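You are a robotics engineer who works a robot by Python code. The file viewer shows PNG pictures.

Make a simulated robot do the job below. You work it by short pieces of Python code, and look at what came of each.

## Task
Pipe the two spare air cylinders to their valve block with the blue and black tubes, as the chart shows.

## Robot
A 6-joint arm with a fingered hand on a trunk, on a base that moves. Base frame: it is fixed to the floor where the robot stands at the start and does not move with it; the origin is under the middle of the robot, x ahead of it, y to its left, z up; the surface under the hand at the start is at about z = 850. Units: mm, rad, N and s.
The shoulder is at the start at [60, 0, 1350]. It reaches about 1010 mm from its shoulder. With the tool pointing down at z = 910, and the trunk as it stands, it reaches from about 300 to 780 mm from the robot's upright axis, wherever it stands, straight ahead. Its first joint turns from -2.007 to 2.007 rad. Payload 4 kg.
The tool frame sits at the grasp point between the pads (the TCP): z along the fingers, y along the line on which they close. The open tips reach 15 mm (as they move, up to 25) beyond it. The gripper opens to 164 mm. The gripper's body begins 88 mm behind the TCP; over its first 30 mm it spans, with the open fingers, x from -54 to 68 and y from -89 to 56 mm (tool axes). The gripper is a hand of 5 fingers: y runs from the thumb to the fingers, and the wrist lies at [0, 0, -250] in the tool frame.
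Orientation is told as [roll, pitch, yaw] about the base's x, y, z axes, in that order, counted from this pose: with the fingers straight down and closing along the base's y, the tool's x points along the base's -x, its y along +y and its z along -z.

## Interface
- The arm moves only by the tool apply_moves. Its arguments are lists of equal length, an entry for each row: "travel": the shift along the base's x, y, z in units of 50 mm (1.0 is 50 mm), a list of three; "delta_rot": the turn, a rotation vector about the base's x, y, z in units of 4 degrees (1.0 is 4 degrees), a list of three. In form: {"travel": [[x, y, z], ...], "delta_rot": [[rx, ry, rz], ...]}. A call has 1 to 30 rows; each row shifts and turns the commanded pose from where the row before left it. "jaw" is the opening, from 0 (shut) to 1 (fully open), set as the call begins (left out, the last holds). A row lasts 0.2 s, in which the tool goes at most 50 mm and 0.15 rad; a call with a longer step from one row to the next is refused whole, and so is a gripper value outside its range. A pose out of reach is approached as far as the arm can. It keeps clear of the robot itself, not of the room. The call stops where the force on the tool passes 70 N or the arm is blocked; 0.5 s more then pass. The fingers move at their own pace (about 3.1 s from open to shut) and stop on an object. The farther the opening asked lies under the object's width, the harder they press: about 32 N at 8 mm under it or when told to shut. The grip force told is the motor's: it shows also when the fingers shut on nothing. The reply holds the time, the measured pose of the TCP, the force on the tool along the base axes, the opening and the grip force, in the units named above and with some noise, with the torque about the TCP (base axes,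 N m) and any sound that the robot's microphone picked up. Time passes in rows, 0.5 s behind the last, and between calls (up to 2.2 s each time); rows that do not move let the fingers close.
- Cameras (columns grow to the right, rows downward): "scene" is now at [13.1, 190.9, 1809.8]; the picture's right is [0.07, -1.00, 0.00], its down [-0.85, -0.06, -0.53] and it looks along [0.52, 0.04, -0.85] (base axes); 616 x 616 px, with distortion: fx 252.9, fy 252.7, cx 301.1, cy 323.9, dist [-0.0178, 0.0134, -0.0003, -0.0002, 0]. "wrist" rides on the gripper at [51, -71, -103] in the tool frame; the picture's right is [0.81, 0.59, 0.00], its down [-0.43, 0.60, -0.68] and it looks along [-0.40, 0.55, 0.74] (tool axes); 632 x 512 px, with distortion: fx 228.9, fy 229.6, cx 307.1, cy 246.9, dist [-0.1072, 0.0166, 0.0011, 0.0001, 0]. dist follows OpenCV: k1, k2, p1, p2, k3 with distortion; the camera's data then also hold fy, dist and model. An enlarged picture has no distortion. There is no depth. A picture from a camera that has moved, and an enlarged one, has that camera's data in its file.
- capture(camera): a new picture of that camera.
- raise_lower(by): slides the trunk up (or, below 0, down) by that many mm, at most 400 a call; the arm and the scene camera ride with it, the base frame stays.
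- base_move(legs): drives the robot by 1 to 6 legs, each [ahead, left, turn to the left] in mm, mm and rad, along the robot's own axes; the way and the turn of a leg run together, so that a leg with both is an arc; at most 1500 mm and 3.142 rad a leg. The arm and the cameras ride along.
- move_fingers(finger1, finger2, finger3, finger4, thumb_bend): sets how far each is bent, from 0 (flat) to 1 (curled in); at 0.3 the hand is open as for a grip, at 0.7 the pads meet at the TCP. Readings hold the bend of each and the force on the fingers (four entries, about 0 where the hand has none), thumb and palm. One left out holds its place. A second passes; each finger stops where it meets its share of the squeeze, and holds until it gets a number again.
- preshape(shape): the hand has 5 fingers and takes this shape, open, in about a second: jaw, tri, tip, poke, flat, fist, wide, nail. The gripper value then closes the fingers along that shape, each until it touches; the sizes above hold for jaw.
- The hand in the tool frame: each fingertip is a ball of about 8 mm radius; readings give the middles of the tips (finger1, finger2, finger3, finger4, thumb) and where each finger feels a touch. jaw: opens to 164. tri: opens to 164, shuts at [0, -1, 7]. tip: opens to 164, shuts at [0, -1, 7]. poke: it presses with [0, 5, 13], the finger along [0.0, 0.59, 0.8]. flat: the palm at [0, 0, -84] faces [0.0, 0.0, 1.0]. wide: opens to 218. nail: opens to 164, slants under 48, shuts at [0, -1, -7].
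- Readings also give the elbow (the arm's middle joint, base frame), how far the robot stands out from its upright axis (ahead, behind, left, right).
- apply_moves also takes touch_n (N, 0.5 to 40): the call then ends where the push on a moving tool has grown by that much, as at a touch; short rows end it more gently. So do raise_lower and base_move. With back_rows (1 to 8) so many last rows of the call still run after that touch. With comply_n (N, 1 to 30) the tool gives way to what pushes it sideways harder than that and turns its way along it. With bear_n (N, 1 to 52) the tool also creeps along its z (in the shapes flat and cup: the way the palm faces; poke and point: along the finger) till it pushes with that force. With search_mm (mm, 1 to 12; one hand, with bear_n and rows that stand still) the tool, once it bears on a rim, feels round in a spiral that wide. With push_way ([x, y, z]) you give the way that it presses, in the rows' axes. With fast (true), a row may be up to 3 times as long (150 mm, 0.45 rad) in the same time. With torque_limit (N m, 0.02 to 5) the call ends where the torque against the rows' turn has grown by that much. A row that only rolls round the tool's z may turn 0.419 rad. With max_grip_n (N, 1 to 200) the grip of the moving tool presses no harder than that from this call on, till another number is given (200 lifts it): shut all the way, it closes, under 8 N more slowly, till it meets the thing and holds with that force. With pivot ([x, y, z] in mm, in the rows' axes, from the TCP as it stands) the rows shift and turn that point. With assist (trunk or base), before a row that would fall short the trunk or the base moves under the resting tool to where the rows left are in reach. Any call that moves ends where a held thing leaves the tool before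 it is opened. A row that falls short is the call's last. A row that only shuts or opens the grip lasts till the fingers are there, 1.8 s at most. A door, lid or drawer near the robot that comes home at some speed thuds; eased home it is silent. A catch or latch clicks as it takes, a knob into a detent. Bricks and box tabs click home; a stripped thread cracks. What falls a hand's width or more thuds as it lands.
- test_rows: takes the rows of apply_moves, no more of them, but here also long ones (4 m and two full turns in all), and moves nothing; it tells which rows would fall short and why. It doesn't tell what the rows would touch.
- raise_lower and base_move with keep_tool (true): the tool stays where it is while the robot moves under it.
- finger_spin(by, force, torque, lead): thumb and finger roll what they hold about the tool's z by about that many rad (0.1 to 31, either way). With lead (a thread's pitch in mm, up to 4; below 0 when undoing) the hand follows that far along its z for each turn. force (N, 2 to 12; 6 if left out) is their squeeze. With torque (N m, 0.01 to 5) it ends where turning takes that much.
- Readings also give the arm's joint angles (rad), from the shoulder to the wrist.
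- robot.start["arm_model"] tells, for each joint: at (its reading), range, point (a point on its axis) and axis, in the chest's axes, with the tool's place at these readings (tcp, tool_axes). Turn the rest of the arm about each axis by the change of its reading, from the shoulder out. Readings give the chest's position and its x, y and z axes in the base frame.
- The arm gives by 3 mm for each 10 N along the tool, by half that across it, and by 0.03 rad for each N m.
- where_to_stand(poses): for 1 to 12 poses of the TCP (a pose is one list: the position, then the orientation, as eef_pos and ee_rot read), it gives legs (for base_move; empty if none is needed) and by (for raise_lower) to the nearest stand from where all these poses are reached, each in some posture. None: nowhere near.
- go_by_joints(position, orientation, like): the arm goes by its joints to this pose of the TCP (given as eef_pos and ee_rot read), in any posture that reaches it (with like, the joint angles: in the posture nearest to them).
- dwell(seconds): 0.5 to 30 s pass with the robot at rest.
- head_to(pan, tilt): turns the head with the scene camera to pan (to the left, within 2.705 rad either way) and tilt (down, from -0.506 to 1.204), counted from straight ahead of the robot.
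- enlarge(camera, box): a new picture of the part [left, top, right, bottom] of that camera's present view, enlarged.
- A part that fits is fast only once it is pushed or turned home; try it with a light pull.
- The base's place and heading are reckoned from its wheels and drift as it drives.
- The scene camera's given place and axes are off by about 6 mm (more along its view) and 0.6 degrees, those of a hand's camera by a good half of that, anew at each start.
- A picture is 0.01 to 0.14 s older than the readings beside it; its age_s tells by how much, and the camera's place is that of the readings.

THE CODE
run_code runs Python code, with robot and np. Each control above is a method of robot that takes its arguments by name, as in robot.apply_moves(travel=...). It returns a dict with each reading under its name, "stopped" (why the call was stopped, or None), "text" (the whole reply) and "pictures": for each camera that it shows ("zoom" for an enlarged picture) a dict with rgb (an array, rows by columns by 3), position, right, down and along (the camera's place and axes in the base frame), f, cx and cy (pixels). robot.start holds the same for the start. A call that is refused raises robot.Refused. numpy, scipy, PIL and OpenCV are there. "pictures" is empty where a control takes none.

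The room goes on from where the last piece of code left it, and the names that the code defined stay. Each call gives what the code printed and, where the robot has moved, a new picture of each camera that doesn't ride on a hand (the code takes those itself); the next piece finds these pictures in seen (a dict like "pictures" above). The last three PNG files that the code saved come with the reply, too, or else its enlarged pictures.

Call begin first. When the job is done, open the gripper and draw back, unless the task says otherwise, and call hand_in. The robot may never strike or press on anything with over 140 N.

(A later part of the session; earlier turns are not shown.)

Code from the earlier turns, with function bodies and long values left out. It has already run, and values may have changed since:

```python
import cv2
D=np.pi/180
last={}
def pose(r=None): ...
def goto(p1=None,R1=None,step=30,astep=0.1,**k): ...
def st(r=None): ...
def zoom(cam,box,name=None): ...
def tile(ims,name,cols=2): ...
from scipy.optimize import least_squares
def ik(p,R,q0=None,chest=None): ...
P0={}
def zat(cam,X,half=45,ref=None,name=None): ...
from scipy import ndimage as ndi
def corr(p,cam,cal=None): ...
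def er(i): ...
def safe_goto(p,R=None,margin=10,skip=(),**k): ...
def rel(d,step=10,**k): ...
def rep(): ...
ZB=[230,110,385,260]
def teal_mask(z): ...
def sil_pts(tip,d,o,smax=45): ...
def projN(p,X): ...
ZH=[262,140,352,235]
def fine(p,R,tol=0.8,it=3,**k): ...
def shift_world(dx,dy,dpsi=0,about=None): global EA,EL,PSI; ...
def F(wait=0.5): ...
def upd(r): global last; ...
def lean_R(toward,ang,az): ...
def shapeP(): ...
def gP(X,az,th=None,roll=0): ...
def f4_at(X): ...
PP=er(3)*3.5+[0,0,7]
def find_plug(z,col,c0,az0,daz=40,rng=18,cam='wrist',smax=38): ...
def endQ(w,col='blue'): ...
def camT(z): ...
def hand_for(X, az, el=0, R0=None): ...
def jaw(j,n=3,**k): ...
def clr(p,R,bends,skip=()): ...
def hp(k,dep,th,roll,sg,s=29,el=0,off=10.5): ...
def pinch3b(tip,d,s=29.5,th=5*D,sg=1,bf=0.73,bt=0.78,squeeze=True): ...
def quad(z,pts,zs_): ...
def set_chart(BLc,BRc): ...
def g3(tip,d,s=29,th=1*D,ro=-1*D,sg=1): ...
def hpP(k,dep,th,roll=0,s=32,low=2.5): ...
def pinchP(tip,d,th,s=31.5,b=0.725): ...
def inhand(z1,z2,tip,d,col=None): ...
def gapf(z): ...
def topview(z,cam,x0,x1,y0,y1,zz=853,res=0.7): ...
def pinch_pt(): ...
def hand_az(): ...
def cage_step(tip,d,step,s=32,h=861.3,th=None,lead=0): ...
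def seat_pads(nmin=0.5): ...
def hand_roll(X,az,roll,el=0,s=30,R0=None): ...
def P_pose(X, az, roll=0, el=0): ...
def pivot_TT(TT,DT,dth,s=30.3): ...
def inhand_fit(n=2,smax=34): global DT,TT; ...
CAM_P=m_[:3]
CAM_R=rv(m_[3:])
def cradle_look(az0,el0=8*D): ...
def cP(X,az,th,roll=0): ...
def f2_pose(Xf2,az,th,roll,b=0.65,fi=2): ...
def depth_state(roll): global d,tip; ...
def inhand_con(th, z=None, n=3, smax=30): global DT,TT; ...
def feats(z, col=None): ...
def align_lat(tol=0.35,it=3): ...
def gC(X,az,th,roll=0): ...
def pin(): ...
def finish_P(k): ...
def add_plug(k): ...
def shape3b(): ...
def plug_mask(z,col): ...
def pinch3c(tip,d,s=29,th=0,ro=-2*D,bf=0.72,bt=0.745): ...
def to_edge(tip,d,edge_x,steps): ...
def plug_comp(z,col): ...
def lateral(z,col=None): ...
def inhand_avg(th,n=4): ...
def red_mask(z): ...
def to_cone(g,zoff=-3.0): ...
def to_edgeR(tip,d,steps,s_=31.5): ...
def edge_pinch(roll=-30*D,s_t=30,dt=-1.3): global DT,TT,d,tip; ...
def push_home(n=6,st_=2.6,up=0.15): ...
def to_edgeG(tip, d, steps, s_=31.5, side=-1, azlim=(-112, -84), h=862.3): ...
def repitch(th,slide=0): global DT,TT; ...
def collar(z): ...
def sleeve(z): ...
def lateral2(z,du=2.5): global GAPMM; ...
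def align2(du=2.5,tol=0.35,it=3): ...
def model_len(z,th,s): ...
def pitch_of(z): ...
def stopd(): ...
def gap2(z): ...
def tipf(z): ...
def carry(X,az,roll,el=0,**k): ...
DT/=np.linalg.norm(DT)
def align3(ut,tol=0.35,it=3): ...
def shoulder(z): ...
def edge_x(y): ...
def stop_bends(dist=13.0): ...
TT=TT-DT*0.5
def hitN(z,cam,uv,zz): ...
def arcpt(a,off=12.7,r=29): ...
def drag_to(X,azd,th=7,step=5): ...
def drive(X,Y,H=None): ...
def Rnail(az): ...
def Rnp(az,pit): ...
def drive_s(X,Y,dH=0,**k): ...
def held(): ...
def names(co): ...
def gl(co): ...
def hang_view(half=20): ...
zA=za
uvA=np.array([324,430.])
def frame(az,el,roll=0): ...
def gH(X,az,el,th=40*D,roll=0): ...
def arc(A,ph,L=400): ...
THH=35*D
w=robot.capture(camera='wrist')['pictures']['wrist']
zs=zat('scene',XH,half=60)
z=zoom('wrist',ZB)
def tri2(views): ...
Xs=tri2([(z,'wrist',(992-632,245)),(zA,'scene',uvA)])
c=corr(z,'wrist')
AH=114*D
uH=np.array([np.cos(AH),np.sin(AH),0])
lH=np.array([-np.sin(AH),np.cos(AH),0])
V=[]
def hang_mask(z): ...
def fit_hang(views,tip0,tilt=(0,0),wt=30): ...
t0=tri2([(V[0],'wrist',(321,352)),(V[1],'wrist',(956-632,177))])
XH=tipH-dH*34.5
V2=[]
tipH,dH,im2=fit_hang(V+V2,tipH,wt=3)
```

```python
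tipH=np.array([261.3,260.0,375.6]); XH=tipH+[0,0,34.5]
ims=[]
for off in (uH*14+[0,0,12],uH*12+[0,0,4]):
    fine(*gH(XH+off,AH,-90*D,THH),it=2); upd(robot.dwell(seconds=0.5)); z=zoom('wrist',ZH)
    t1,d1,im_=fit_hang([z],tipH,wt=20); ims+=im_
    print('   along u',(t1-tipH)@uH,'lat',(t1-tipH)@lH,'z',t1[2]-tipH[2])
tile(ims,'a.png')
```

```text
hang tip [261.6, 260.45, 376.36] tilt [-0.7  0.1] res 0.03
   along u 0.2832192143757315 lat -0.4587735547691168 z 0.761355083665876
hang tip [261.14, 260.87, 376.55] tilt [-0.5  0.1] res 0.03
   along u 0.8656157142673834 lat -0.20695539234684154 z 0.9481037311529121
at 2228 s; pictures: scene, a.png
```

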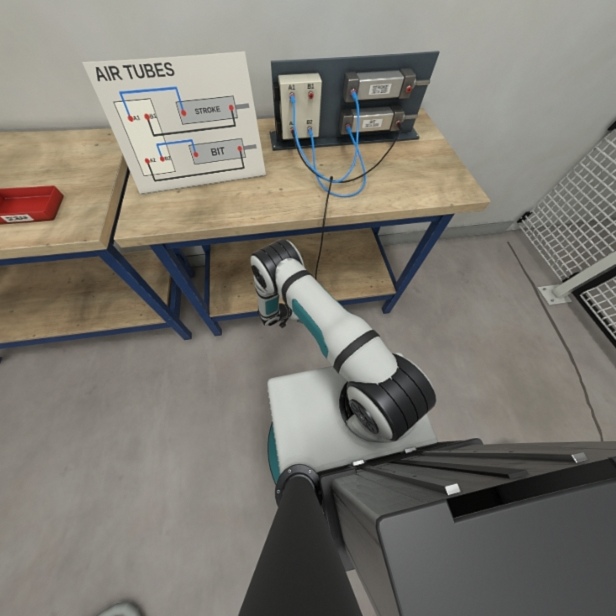

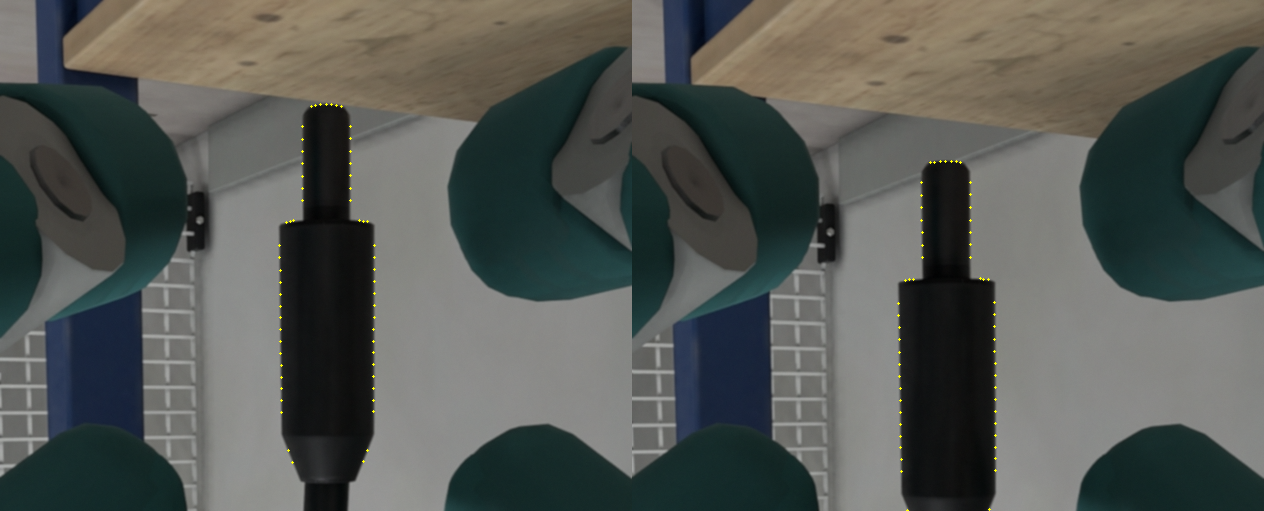

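```python
tipH=np.array([261.3,260.7,376.5]); XH=tipH+[0,0,34.5]
goto(*gH(XH,AH,-90*D,THH),step=4)
upd(robot.move_fingers(finger2=0.648,finger4=0.648)); upd(robot.dwell(seconds=0.5))
def hang_state():
    global tipH
    z=zoom('wrist',ZH); tipH,d1,im_=fit_hang([z],tipH,wt=20)
    mid=pinch_pt(); s_=(tipH-mid)@d1; e=mid-(tipH-d1*s_); print('   s %.1f depth %.1f side %.1f'%(s_,e@uH,e@lH),last['bend'],last['finger forces']); return s_,e@uH,e@lH,im_[0]
ims=[]
for i in range(3):
    s_,dp,sd_,im=hang_state(); ims.append(im)
    if abs(s_-34)<1 and abs(dp+0.2)<0.5 and abs(sd_)<0.8: break
    rel(-uH*(dp+0.2)-lH*sd_-np.array([0,0,1.])*(s_-34),1); upd(robot.dwell(seconds=0.5))
tile(ims,'a.png')
```

```text
hang tip [259.6, 259.68, 377.55] tilt [-0.6  0.1] res 0.05
   s 36.6 depth -1.3 side -2.1 [0.56, 0.64, 1.0, 0.64, 0.56] [0.0, 0.0, 0.0, 0.0, 0.0, 0.1]
hang tip [260.5, 260.99, 376.41] tilt [-0.6  0.1] res 0.04
   s 36.5 depth -1.0 side 2.1 [0.56, 0.64, 1.0, 0.64, 0.56] [0.1, 0.0, 0.0, 0.0, 0.0, 0.0]
hang tip [261.49, 261.07, 376.26] tilt [-0.7  0.1] res 0.05
   s 33.3 depth 0.3 side -0.3 [0.56, 0.64, 1.0, 0.64, 0.56] [0.1, 0.0, 0.1, 0.0, 0.0, 0.0]
at 2234 s; pictures: scene, a.png
```

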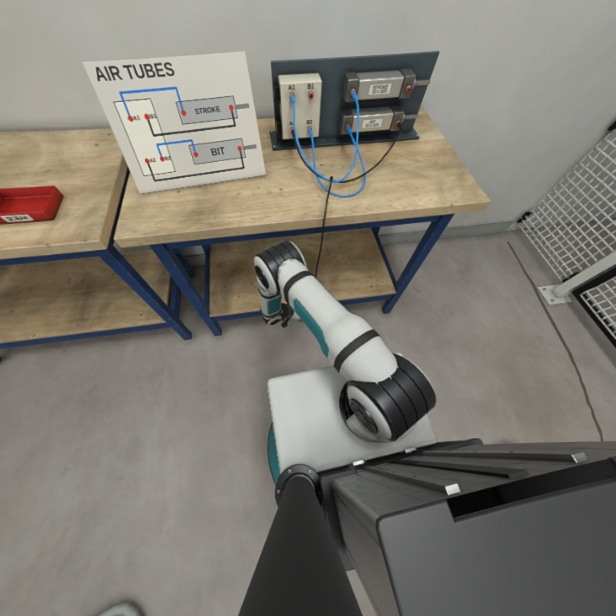

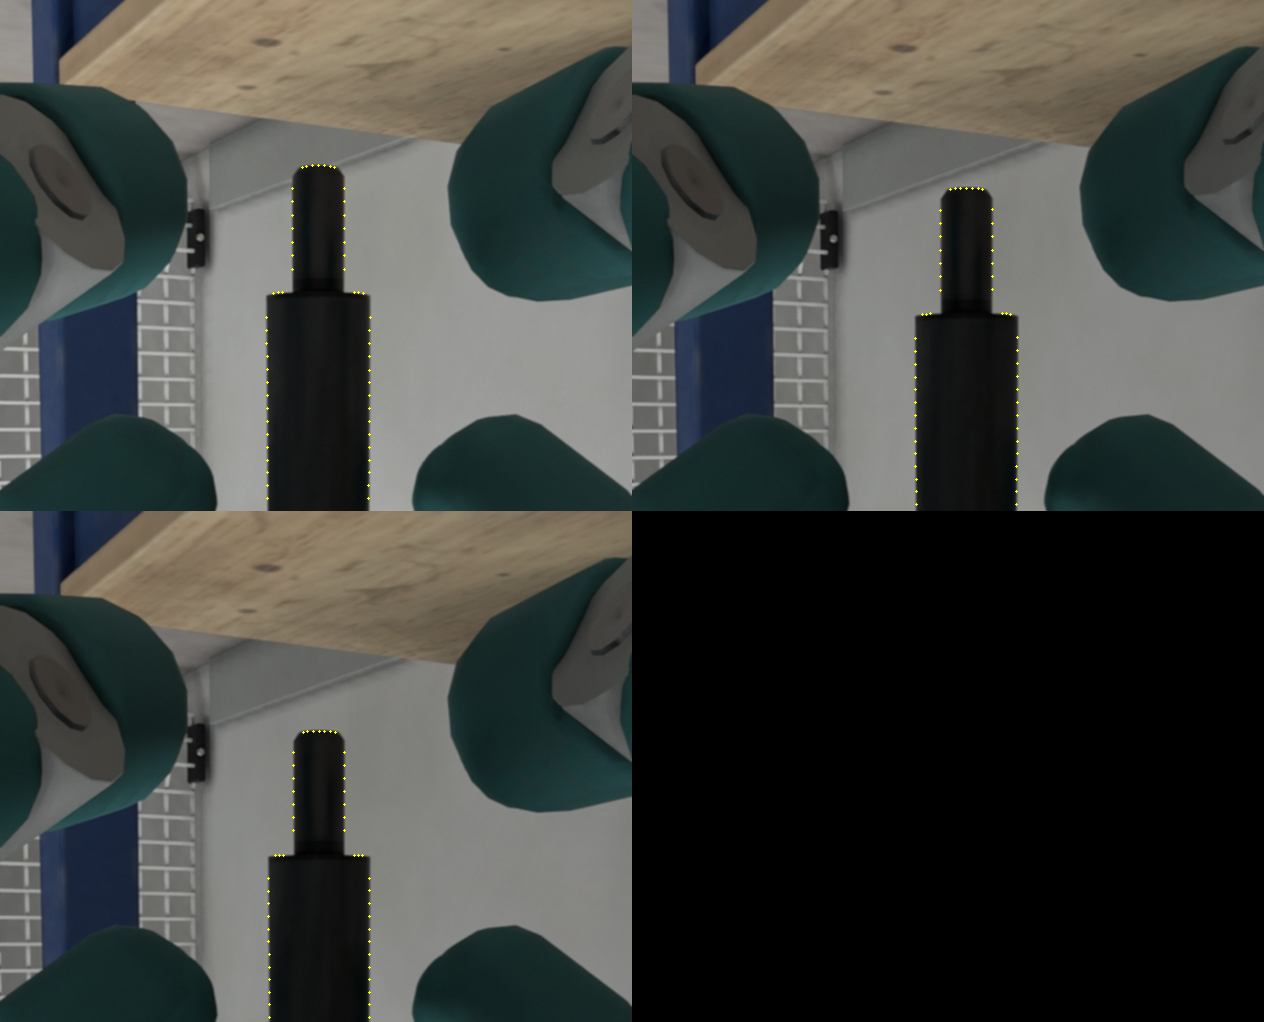

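```python
def hang_tool(draw=True):
    global tipH
    z=zoom('wrist',ZH); tipH,d1,im_=fit_hang([z],tipH,wt=20)
    cp,A_=camT(z); Rn_=A_@CAM_R.T; pn=cp-Rn_@CAM_P
    tt=Rn_.T@(tipH-pn); dd=Rn_.T@d1; u_=Rn_.T@uH; l_=Rn_.T@lH
    mid=14*np.cos(72*D)*er(3)+[0,0,6.8]; s_=(tt-mid)@dd; e=mid-(tt-dd*s_)
    print('   tool: s %.1f depth %.1f side %.1f'%(s_,e@u_,e@l_),'pitch %.1f'%(np.arcsin(dd[2])/D),tt); return s_,e@u_,e@l_,im_[0]
ims=[]
for i in range(3):
    s_,dp,sd_,im=hang_tool(); ims.append(im)
    if abs(s_-34.3)<0.9 and abs(dp+0.5)<0.45 and abs(sd_)<0.9: break
    rel(-uH*(dp+0.5)-lH*sd_-np.array([0,0,1.])*(s_-34.3),1); upd(robot.dwell(seconds=0.5))
tile(ims,'a.png')
```

```text
hang tip [261.49, 261.06, 376.26] tilt [-0.7  0.2] res 0.05
   tool: s 31.7 depth 1.1 side 0.2 pitch 34.9 [ 12.5 -17.   25.8]
hang tip [260.13, 260.12, 376.3] tilt [-0.6  0.1] res 0.04
   tool: s 35.0 depth 0.2 side -0.1 pitch 35.0 [ 14.  -19.8  27. ]
hang tip [260.99, 260.83, 376.69] tilt [-0.7  0.1] res 0.05
   tool: s 34.1 depth -1.0 side -0.2 pitch 34.9 [ 14.  -19.8  25.5]
at 2238 s; pictures: scene, a.png
```

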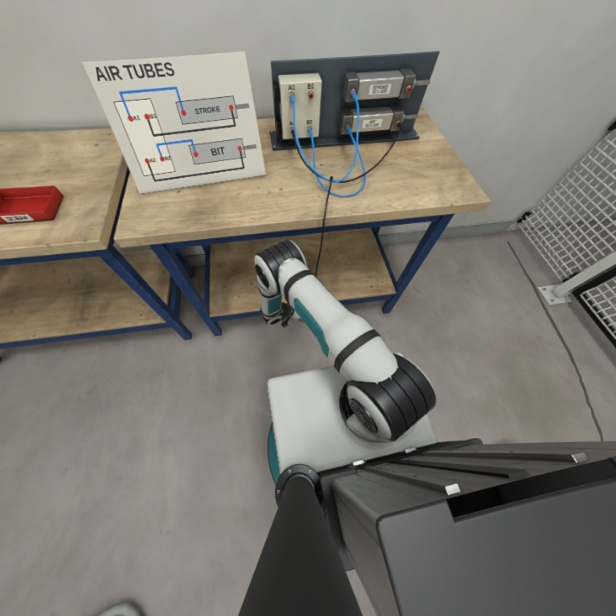

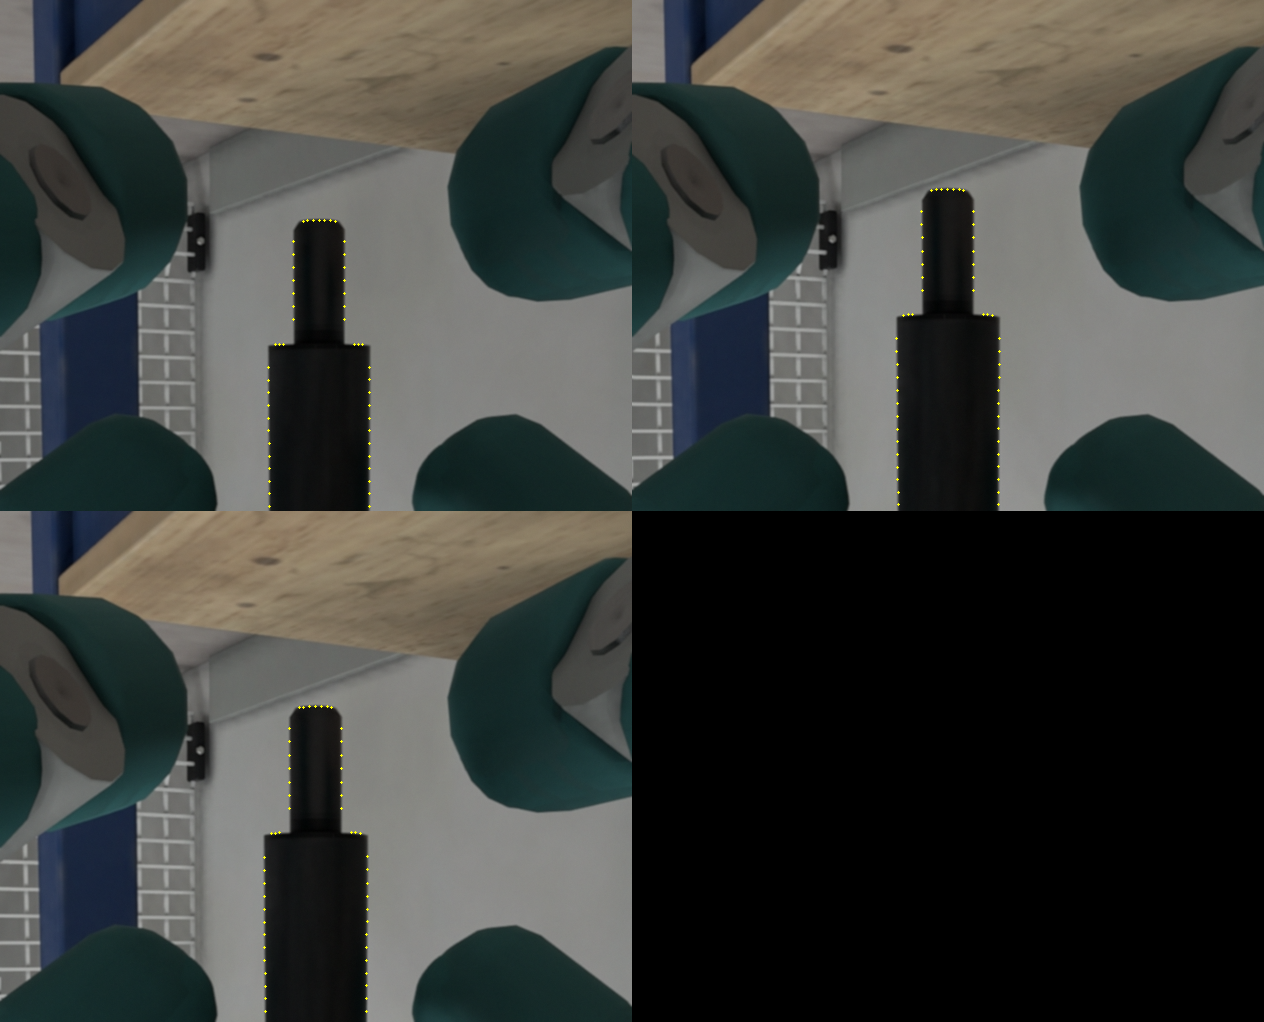

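```python
s_,dp,sd_,im=hang_tool(); ims=[im]
upd(robot.move_fingers(finger2=0.665,finger4=0.665)); z0=zoom('wrist',ZH)
upd(robot.move_fingers(finger2=0.755,finger4=0.755)); rep(); z1=zoom('wrist',ZH); print(gapf(z1),gap2(z1),last['touch'],last['fingertips'])
upd(robot.dwell(seconds=2)); z2=zoom('wrist',ZH); print(gapf(z2),gap2(z2),last['finger forces'],last['touch'])
tile(ims+[z0,z1,z2],'a.png')
```

```text
hang tip [260.18, 260.61, 376.04] tilt [-0.7  0.1] res 0.04
   tool: s 34.1 depth -0.2 side 0.1 pitch 34.9 [ 13.9 -19.3  26.1]
 tcp z 410.3 F [0.08, 0.39, 0.16] bend [0.56, 0.69, 1.0, 0.69, 0.56] ff [0.0, 7.5, 0.1, 7.3, 0.1, 0.1] P [271.2 267.2 407.1] [250.2 258.  408.4] d 22.9 [None, array([264.6, 266.2, 407.6]), None, array([255. , 261.9, 408.3]), None]
91.2 92.2 [None, [4.1, 3.4, 5.1], None, [-4.7, -2.4, 4.7], None] [[34.5, -11.7, 7.3], [8.9, 7.7, 6.8], [11.2, -16.5, -47.0], [-10.1, -5.1, 6.0], [0.6, -38.1, 6.9]]
91.0 91.2 [0.0, 7.6, 0.0, 7.4, 0.1, 0.1] [None, [3.8, 4.3, 4.5], None, [-4.5, -3.7, 4.5], None]
at 2242 s; pictures: scene, a.png
```

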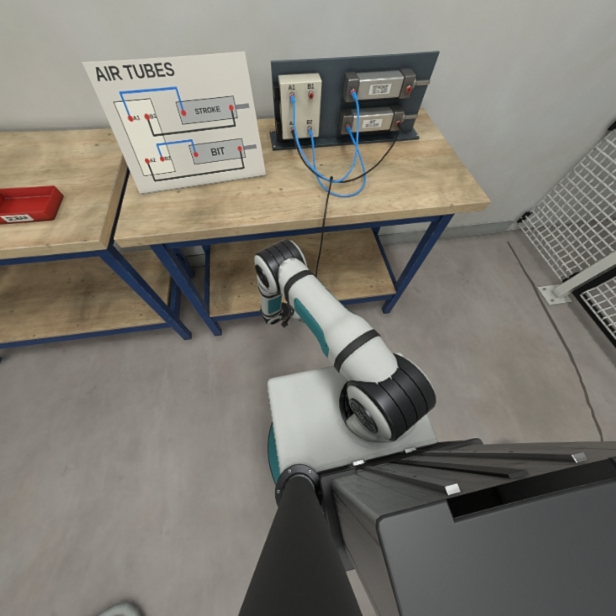

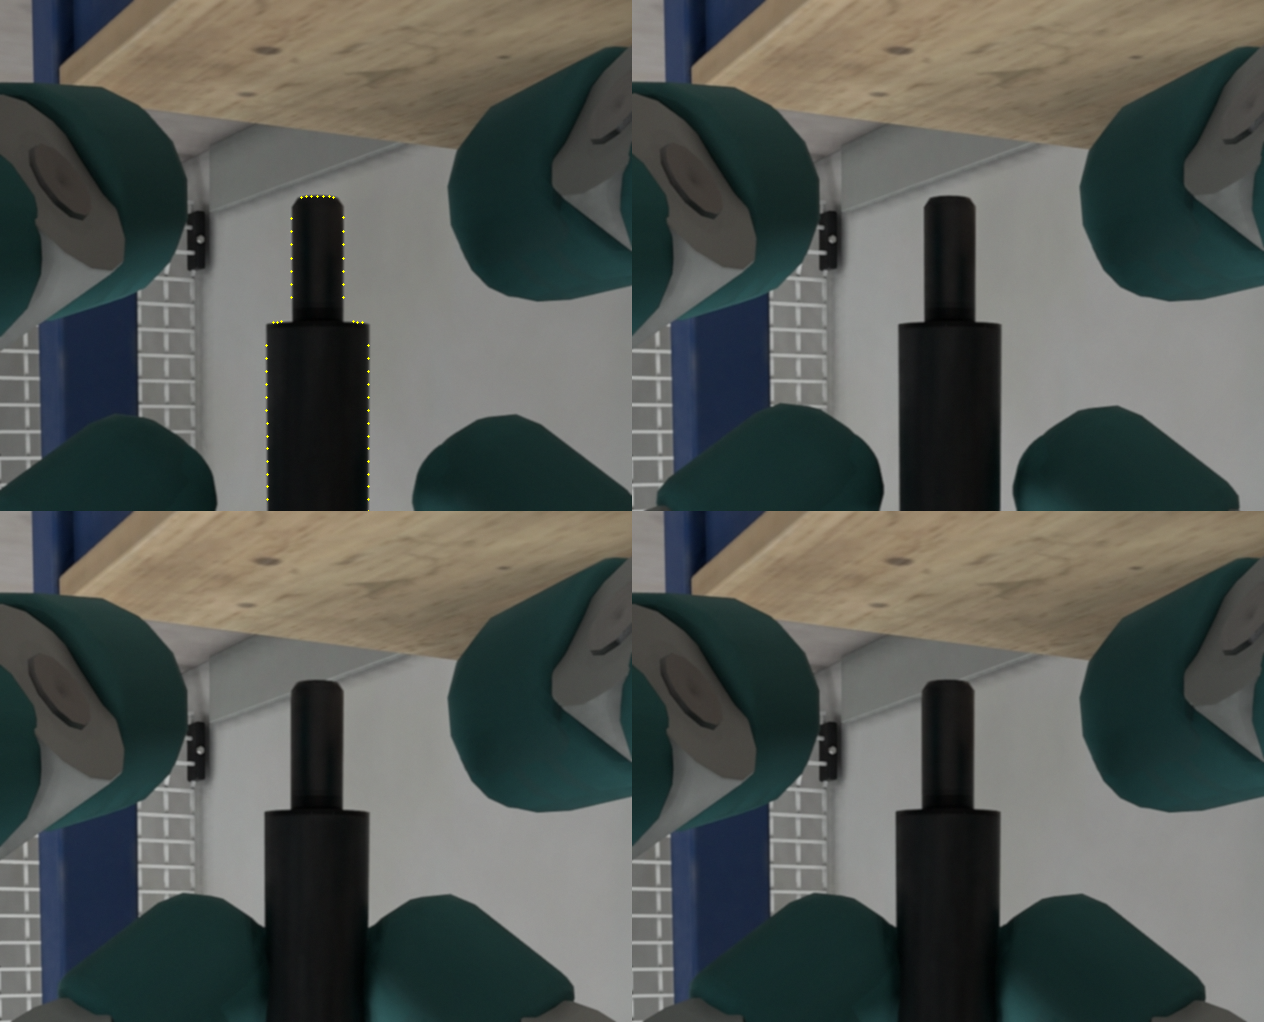

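```python
upd(robot.move_fingers(finger2=0.68,finger4=0.68)); upd(robot.move_fingers(finger2=0.645,finger4=0.645)); upd(robot.dwell(seconds=6))
ims=[]
for i in range(4):
    s_,dp,sd_,im=hang_tool()
    if abs(s_-34.2)<0.9 and abs(dp-1.9)<0.45 and abs(sd_)<0.9 or i==3: break
    rel(-uH*(dp-1.9)-lH*sd_-np.array([0,0,1.])*(s_-34.2),1); upd(robot.dwell(seconds=1))
ims.append(im)
upd(robot.move_fingers(finger2=0.665,finger4=0.665))
upd(robot.move_fingers(finger2=0.755,finger4=0.755)); rep(); z1=zoom('wrist',ZH); print(gapf(z1),gap2(z1),last['touch'],last['fingertips'])
upd(robot.dwell(seconds=2)); z2=zoom('wrist',ZH); print(gapf(z2),gap2(z2),last['finger forces'],last['touch'])
tile(ims+[z2],'a.png')
```

```text
hang tip [259.4, 258.44, 375.9] tilt [-0.9  0.1] res 0.04
   tool: s 34.3 depth 1.5 side -1.4 pitch 34.8 [ 12.1 -19.6  27.6]
hang tip [260.31, 257.12, 375.55] tilt [-0.9  0.1] res 0.04
   tool: s 34.3 depth 1.4 side -0.6 pitch 34.8 [ 12.8 -19.2  27.5]
hang tip [259.04, 258.12, 375.59] tilt [-0.9  0.1] res 0.05
   tool: s 34.3 depth 1.8 side 1.0 pitch 34.8 [ 14.  -18.   27.9]
hang tip [259.96, 258.92, 376.77] tilt [-0.8  0.1] res 0.03
   tool: s 33.7 depth 2.4 side -0.3 pitch 34.8 [ 12.5 -18.1  28. ]
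 tcp z 409.2 F [0.08, 0.0, 0.1] bend [0.56, 0.69, 1.0, 0.68, 0.56] ff [0.0, 8.6, 0.1, 8.6, 0.0, 0.0] P [268.5 266.9 406.5] [248.6 258.2 406.1] d 21.8 [None, array([264. , 265.6, 406.5]), None, array([253.4, 261.3, 407.9]), None]
76.3 76.3 [None, [4.1, 4.1, 5.9], None, [-5.7, -1.9, 4.8], None] [[34.5, -11.7, 7.3], [7.6, 7.2, 6.5], [11.2, -16.5, -47.0], [-9.7, -6.0, 6.6], [0.6, -38.1, 6.9]]
77.2 77.2 [0.0, 8.7, 0.0, 8.5, 0.1, 0.0] [None, [4.1, 3.7, 6.2], None, [-6.0, -2.2, 5.9], None]
at 2258 s; pictures: scene, a.png
```

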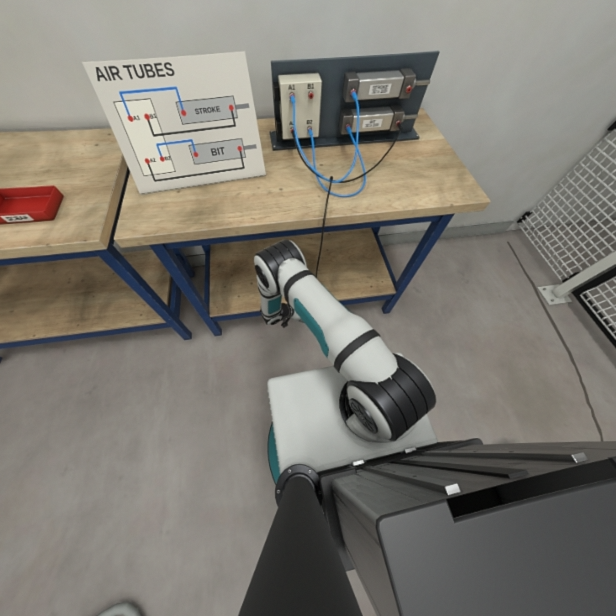

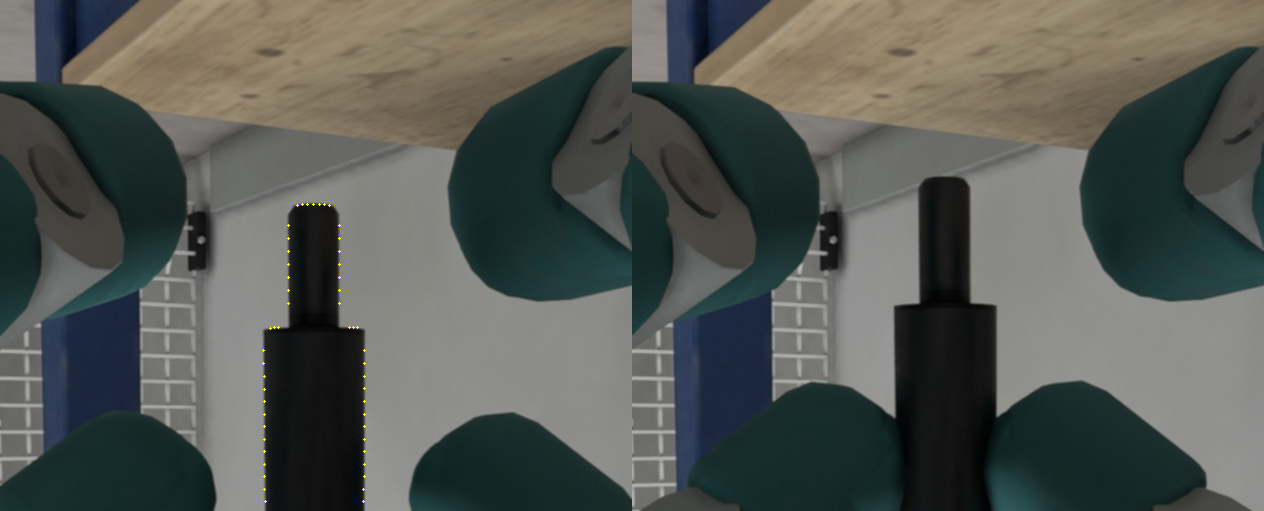

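```python
z=zoom('wrist',ZH); print(pitch_of(z))
im=inhand_con(35*D,z); print(TT,DT)
b1,b5=stop_bends(13.2); print(b1,b5)
upd(robot.move_fingers(finger1=b1-0.025,thumb_bend=b5-0.025)); z1=zoom('wrist',ZH); print(last['finger forces'],gap2(z1),tipf(z1))
upd(robot.move_fingers(finger1=b1,thumb_bend=b5)); upd(robot.dwell(seconds=0.5)); z2=zoom('wrist',ZH); print(last['finger forces'],gap2(z2),tipf(z2),last['fingertips'])
tile([im,z1,z2],'a.png')
```

```text
(np.float64(34.97806594553991), np.float64(33.66157559398468))
in hand: s 33.7 side 0.1 yaw 0.5 mid [-1.   0.8  6.1] res 0.87 px
[ 15.  -21.8  25.4] [ 0.5 -0.7  0.6]
0.663 0.657
[0.0, 8.6, 0.0, 8.5, 0.1, 0.0] 76.3 [176.  312.   51.1]
[0.7, 9.0, 0.0, 8.6, 0.4, 0.0] 76.4 [178. 313.  51.] [[15.3, -4.8, 7.2], [7.1, 8.4, 5.8], [11.2, -16.5, -47.0], [-9.3, -5.9, 5.8], [0.3, -18.0, 7.5]]
at 2260 s; pictures: scene, a.png
```

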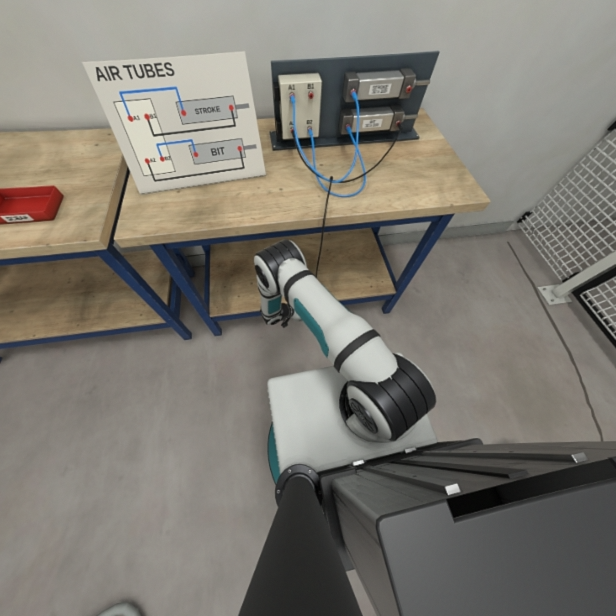

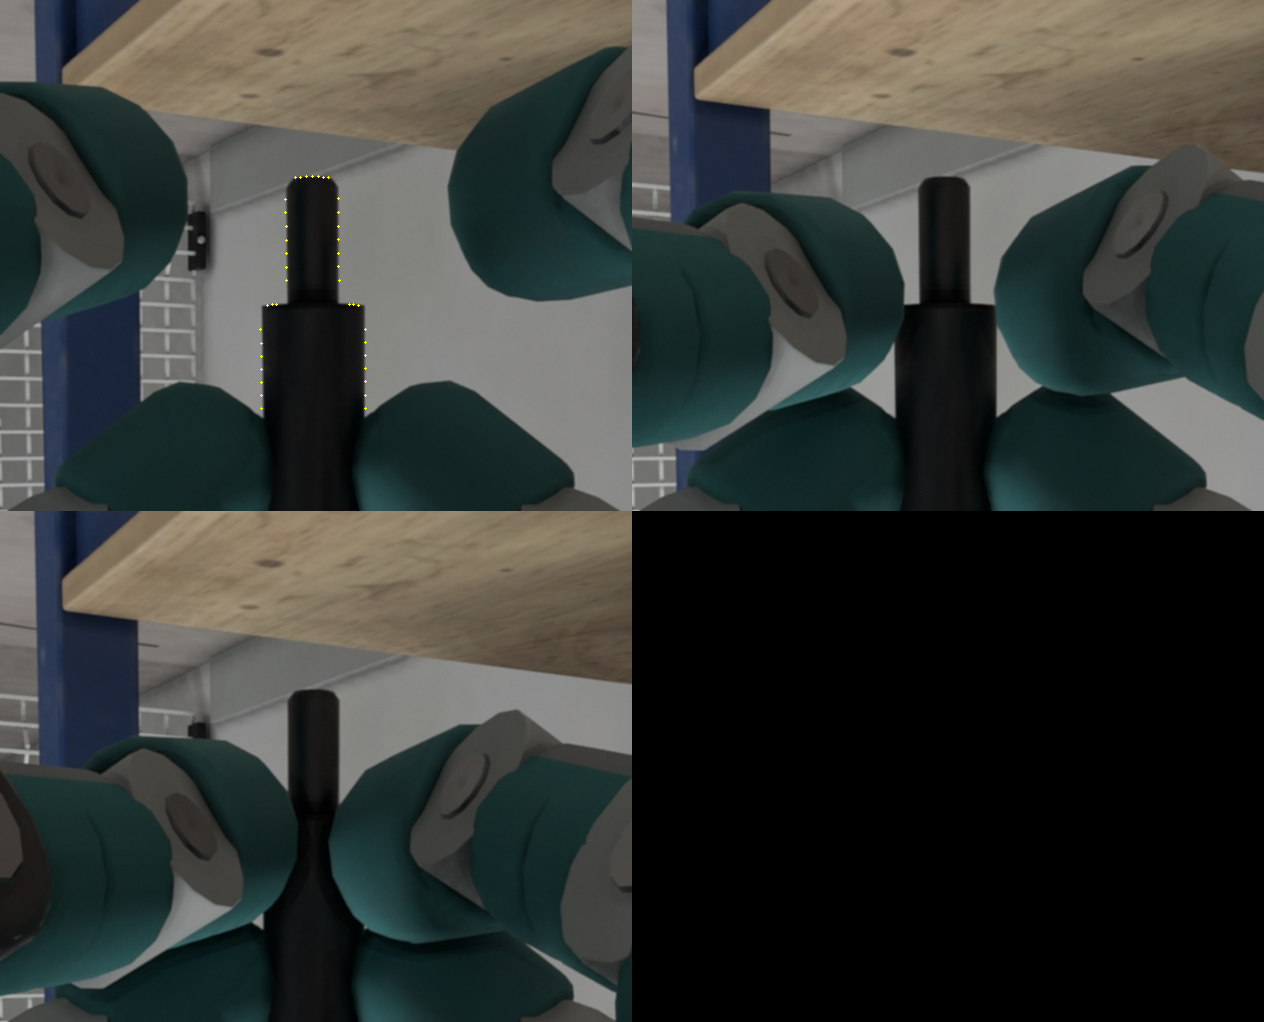

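```python
p,R=pose(); XH=p+R@PP; print(XH)
def carryH(X,az,el,step=10,astep=0.03,**k):
    r=safe_goto(*gH(X,az,el,THH),step=step,astep=astep,**k); z=zoom('wrist',ZH); ims.append(cv2.resize(z['rgb'],None,fx=0.6,fy=0.6))
    g=gap2(z); print('gap',g,'tip',tipf(z),'ff',last['finger forces'],'q',np.round(last['joint angles'],2),'t',last['clock'])
    return r is not None and min(last['finger forces'][1],last['finger forces'][3])>3 and 66<g<88
ims=[]
for ph in (12,25,40,55):
    A=(114-10*ph/90)*D; X=XH+360*np.sin(ph*D)*np.array([np.cos(A),np.sin(A),0])+[0,0,450*(1-np.cos(ph*D))+5]
    ok=carryH(X,A,(-90+ph*0.92)*D)
    if not ok: break
zs=zoom('scene',[170,120,400,350])
tile([np.vstack([np.hstack(ims[:2]),np.hstack(ims[-2:])]),zs],'a.png')
```

```text
[259.7 261.1 408. ]
gap 74.8 tip [178. 314.  51.] ff [0.8, 8.9, 0.1, 8.5, 0.2, 0.0] q [-0.5  1.4  0.   1.6 -1.3  0.8  2.2] t 2262.5
gap 74.4 tip [ 74.  348.7  21.5] ff [0.7, 8.8, 0.0, 8.6, 0.4, 0.0] q [-0.6  1.2  0.   1.7 -1.   0.7  2.1] t 2264.9
gap 74.9 tip [178.  315.9  50.8] ff [0.8, 8.6, 0.1, 8.4, 0.3, 0.1] q [-0.6  1.   0.   1.8 -0.6  0.6  1.8] t 2268.0
gap 73.8 tip [178.  316.5  51.2] ff [0.8, 8.6, 0.0, 8.6, 0.4, 0.0] q [-0.6  0.7  0.   1.9 -0.1  0.6  1.3] t 2270.8
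at 2271 s; pictures: scene, a.png
```

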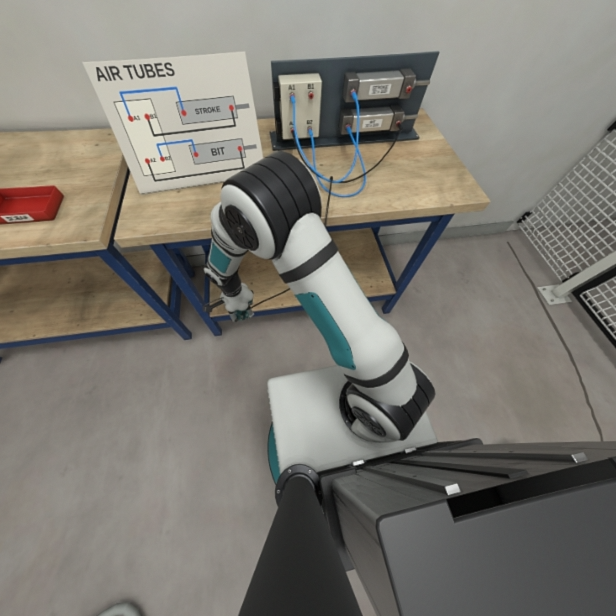

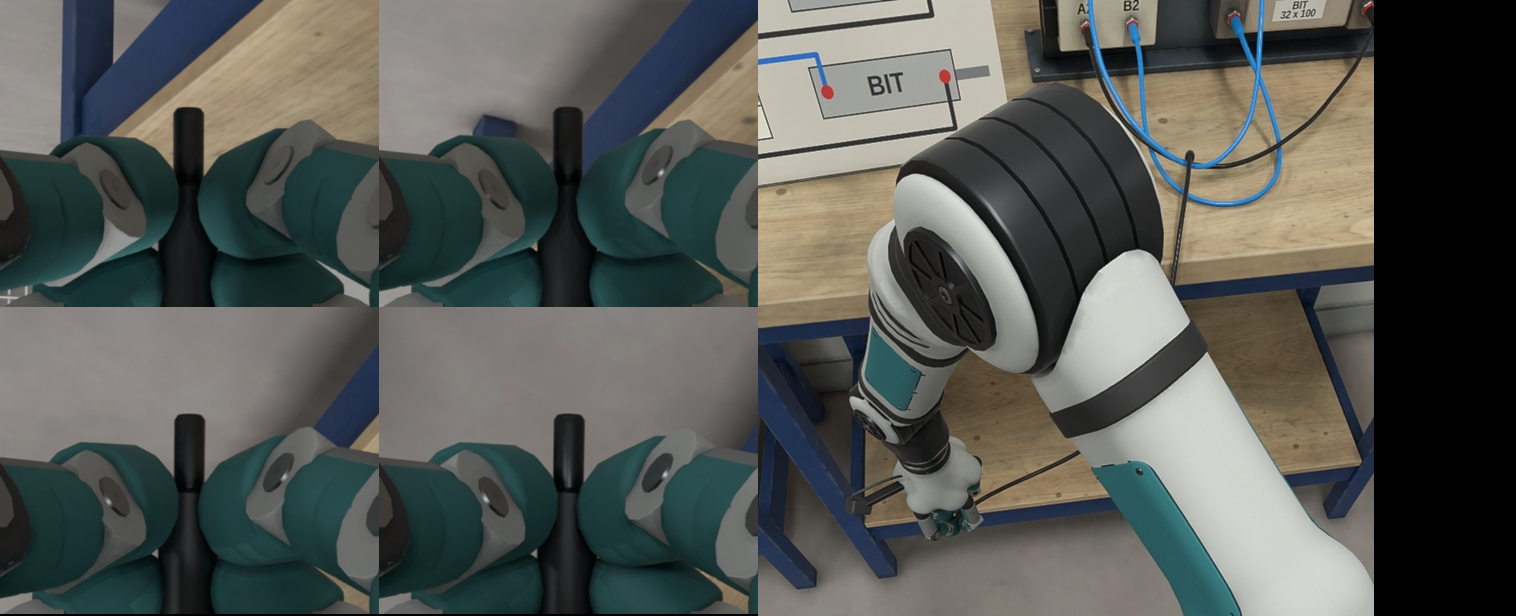

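```python
ims=[]
for X,A,el in (([175,590,710],106,-26),([175,610,820],104,-12),([185,600,900],102,-3),([200,590,950],98,0)):
    ok=carryH(np.array(X,float),A*D,el*D)
    if not ok: break
zs=zoom('scene',[150,110,400,360])
tile([np.vstack([np.hstack(ims[:2]),np.hstack(ims[-2:])]),zs],'a.png')
```

```text
gap 73.0 tip [178. 317.  51.] ff [0.9, 8.6, 0.0, 8.4, 0.3, 0.1] q [-0.6  0.6  0.   1.8  0.2  0.7  1.1] t 2273.6
gap 73.2 tip [178.  317.1  51. ] ff [1.0, 8.6, 0.1, 8.5, 0.3, 0.0] q [-0.5  0.4  0.   1.8  0.5  0.9  0.9] t 2276.5
gap 73.0 tip [177.  317.7  51. ] ff [0.9, 8.7, 0.0, 8.4, 0.4, 0.1] q [-0.4  0.3  0.   1.8  0.7  1.1  0.8] t 2278.8
gap 73.1 tip [177.  318.   50.9] ff [1.0, 8.7, 0.0, 8.5, 0.3, 0.0] q [-0.3  0.2  0.   1.7  0.7  1.1  0.9] t 2280.4
at 2280 s; pictures: scene, a.png
```

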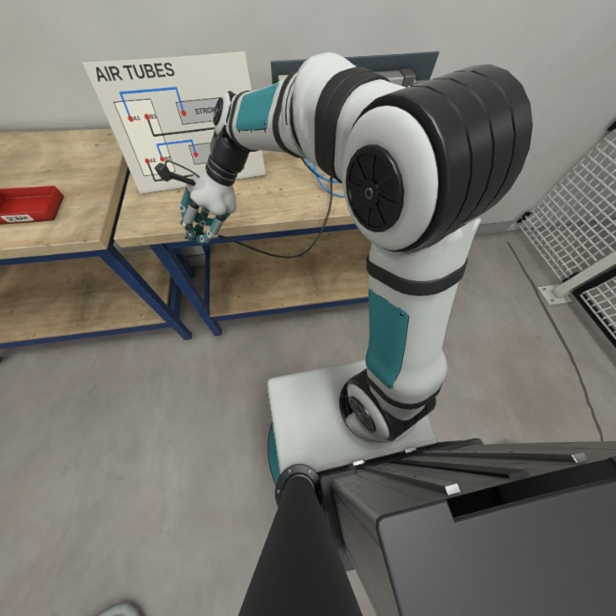

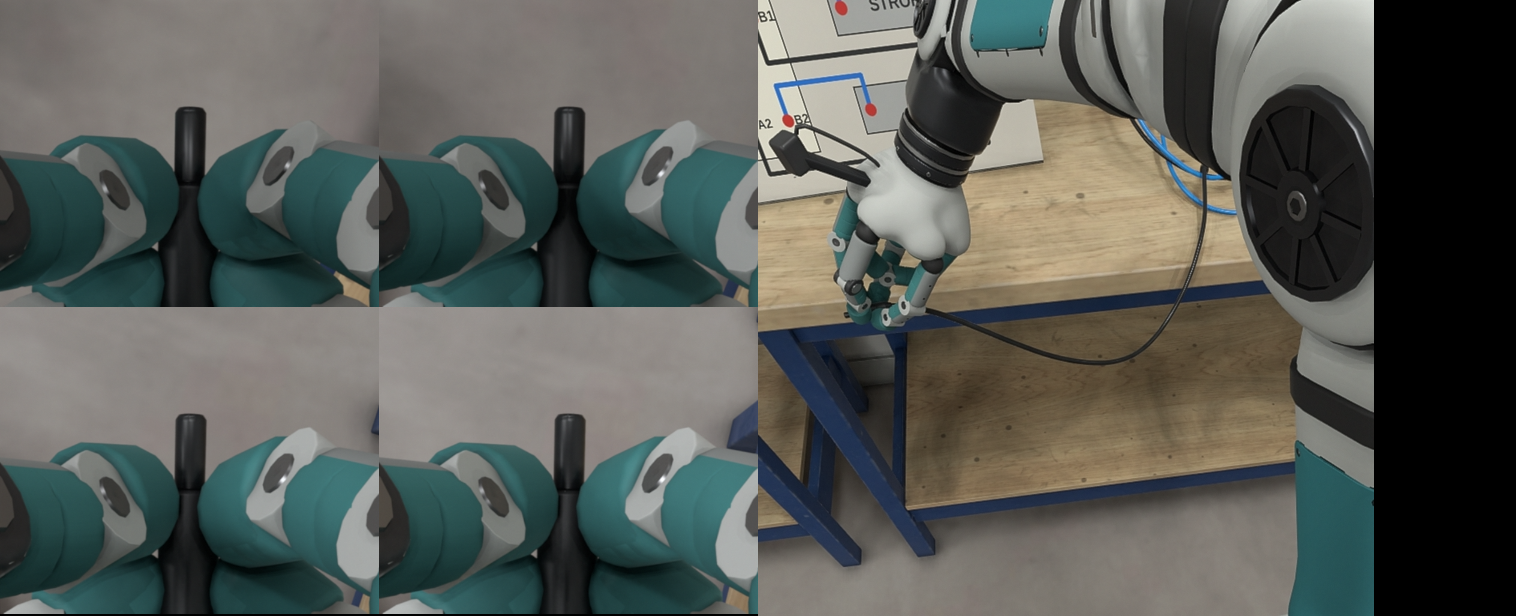

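```python
ims=[]
def chk():
    z=zoom('wrist',ZH); ims.append(cv2.resize(z['rgb'],None,fx=0.6,fy=0.6)); g=gap2(z)
    print('gap',g,'tip',tipf(z),'ff',last['finger forces'],'pos',last['eef_pos'],'q',np.round(last['joint angles'],2),'t',last['clock'],last['stopped'] or '')
    return min(last['finger forces'][1],last['finger forces'][3])>3 and 62<g<88
upd(robot.raise_lower(by=60)); ok=chk()
if ok: drive_s(-95,280); ok=chk()
if ok: ok=carryH(np.array([420,540,1010.]),70*D,0)
if ok: upd(robot.raise_lower(by=float(1180-last['chest position'][2]),keep_tool=True)); ok=chk()
zs=zoom('scene',[130,130,400,400])
tile([np.vstack([np.hstack(ims[:2]),np.hstack(ims[-2:])]),zs],'a.png')
```

```text
gap 73.2 tip [177.  317.4  50.8] ff [0.8, 8.6, 0.0, 8.5, 0.4, 0.0] pos [200.6, 587.5, 1017.3] q [-0.3  0.2  0.   1.7  0.7  1.1  0.9] t 2281.7 
None [-98.5, 281.3, -0.01]
gap 73.1 tip [178.  319.1  50.6] ff [1.1, 8.5, 0.0, 8.6, 0.3, 0.0] pos [426.0, 591.7, 1017.0] q [-0.3  0.2  0.   1.7  0.7  1.1  0.9] t 2284.2 
gap 72.5 tip [178.  319.8  50.7] ff [1.2, 8.4, 0.0, 8.6, 0.4, 0.0] q [-0.3  0.   0.   2.   0.7  0.8  1.2] t 2288.0
gap 72.2 tip [177.  320.4  50.8] ff [1.0, 8.5, 0.1, 8.6, 0.3, 0.0] pos [417.2, 539.6, 1016.7] q [-0.3  0.3  0.   2.2  1.1  0.6  0.7] t 2291.0
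at 2291 s; pictures: scene, a.png
```

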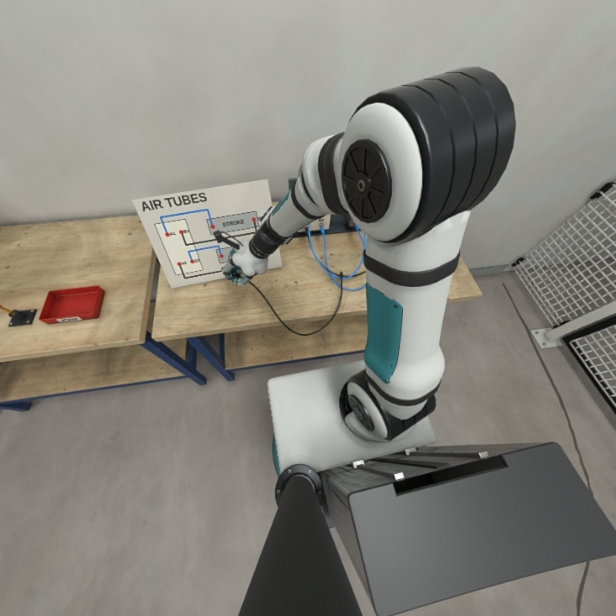

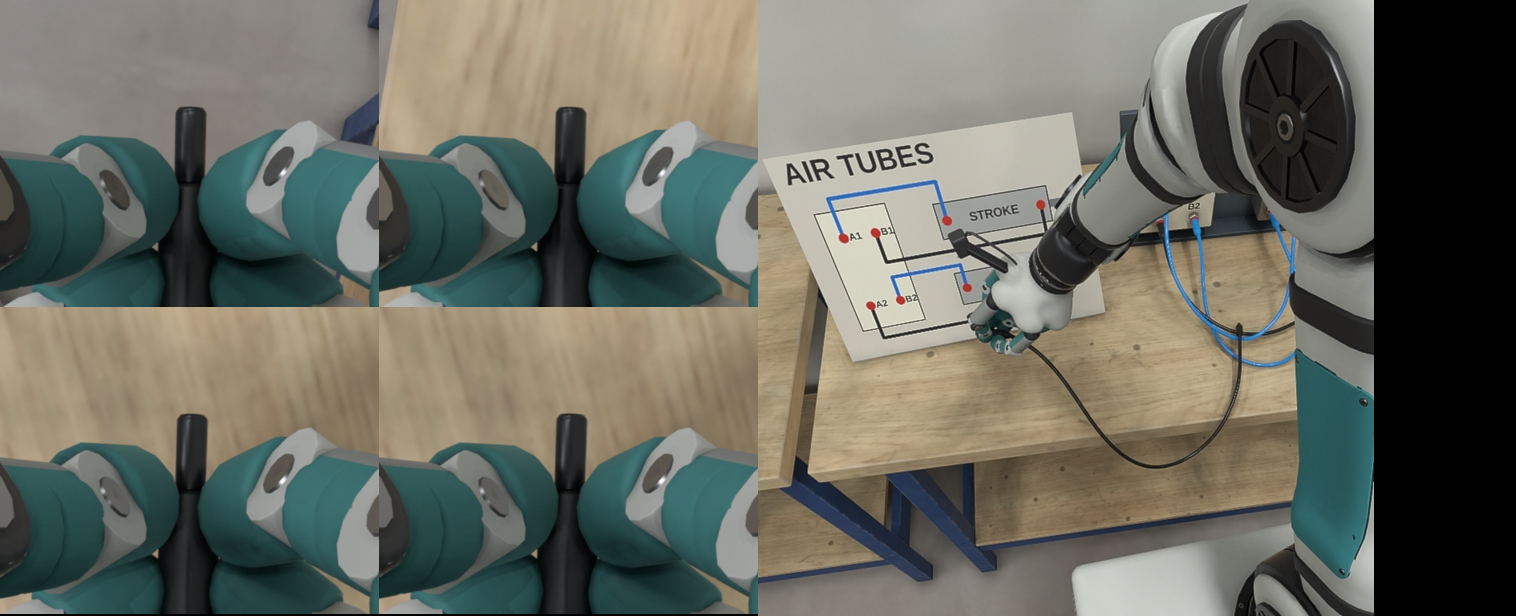

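```python
for by in (281,400,520):
    chs=(np.array([-93,by,1180.]),np.eye(3)); q=np.array(last['joint angles'])
    for X,A in (([450,450,1040],45),([500,300,1070],20),([560,212,1050],-4),(P0['B1']-EA*30,PSI/D)):
        q,e=ik(*gH(X,A*D,0,THH),q,chs); print(by,q.tolist(),e)
    q,e=ik(*gC(P0['B1']-EA*26,PSI,43*D),q,chs); print(by,q.tolist(),e)
```

```text
281 [-0.17, 0.14, 0.0, 2.27, 1.01, 0.4, 1.02] 0.0
281 [0.08, 0.1, 0.0, 2.21, 0.76, 0.35, 1.43] 0.0
281 [0.13, 0.27, 0.0, 2.05, 0.16, 0.21, 2.31] 0.0
281 [0.12, 0.48, 0.0, 1.83, 0.13, 0.22, 2.34] 0.0
281 [0.13, 0.47, 0.0, 1.93, 1.62, 0.04, 0.85] 0.0
400 [0.13, 0.13, 0.0, 2.27, 1.0, 0.57, 0.78] 0.0
400 [0.36, 0.17, 0.0, 2.13, 0.86, 0.52, 1.12] 0.0
400 [0.38, 0.34, 0.0, 1.95, 0.59, 0.31, 1.69] 0.0
400 [0.34, 0.54, 0.0, 1.73, 0.51, 0.32, 1.8] 0.0
400 [0.35, 0.53, 0.0, 1.83, 1.28, 0.2, 1.03] 0.0
520 [0.42, 0.21, 0.0, 2.17, 0.91, 0.75, 0.62] 0.0
520 [0.59, 0.3, 0.0, 1.95, 0.83, 0.68, 0.97] 0.0
520 [0.58, 0.47, 0.0, 1.75, 0.68, 0.46, 1.45] 0.0
520 [0.53, 0.66, 0.0, 1.53, 0.6, 0.47, 1.58] 0.0
520 [0.55, 0.65, 0.0, 1.63, 1.08, 0.36, 1.1] 0.0
at 2291 s; pictures: none, as the robot has not moved
```

```python
ims=[]
drive_s(-75,520,keep_tool=True); ok=chk()
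for X,A in (([450,450,1050],45),([490,320,1080],20),([550,214,1062],-4)):
    if ok: ok=carryH(np.array(X,float),A*D,0)
upd(robot.head_to(pan=-0.4,tilt=1.0))
zs=zoom('scene',[230,150,450,370])
w=robot.capture(camera='wrist')['pictures']['wrist']
tile([np.vstack([np.hstack(ims[:2]),np.hstack(ims[-2:])]),zs,w],'a.png')
```

```text
None [-70.1, 520.0, -0.016]
gap 73.0 tip [177.  321.2  50.3] ff [1.0, 8.3, 0.0, 8.5, 0.3, 0.0] pos [418.6, 540.3, 1017.9] q [0.3 0.2 0.  2.2 0.9 0.8 0.3] t 2296.4 
gap 72.2 tip [177.  322.2  50.3] ff [1.1, 8.3, 0.1, 8.5, 0.3, 0.0] q [0.4 0.1 0.  2.2 0.9 0.8 0.6] t 2300.5
gap 72.8 tip [178.  323.4  50.7] ff [1.0, 8.3, 0.0, 8.5, 0.2, 0.0] q [0.6 0.2 0.  2.1 0.8 0.7 0.9] t 2303.9
gap 71.8 tip [178.  325.8  50.3] ff [1.0, 8.4, 0.0, 8.6, 0.0, 0.0] q [0.6 0.4 0.  1.8 0.7 0.5 1.4] t 2307.3
at 2309 s; pictures: scene, a.png
```

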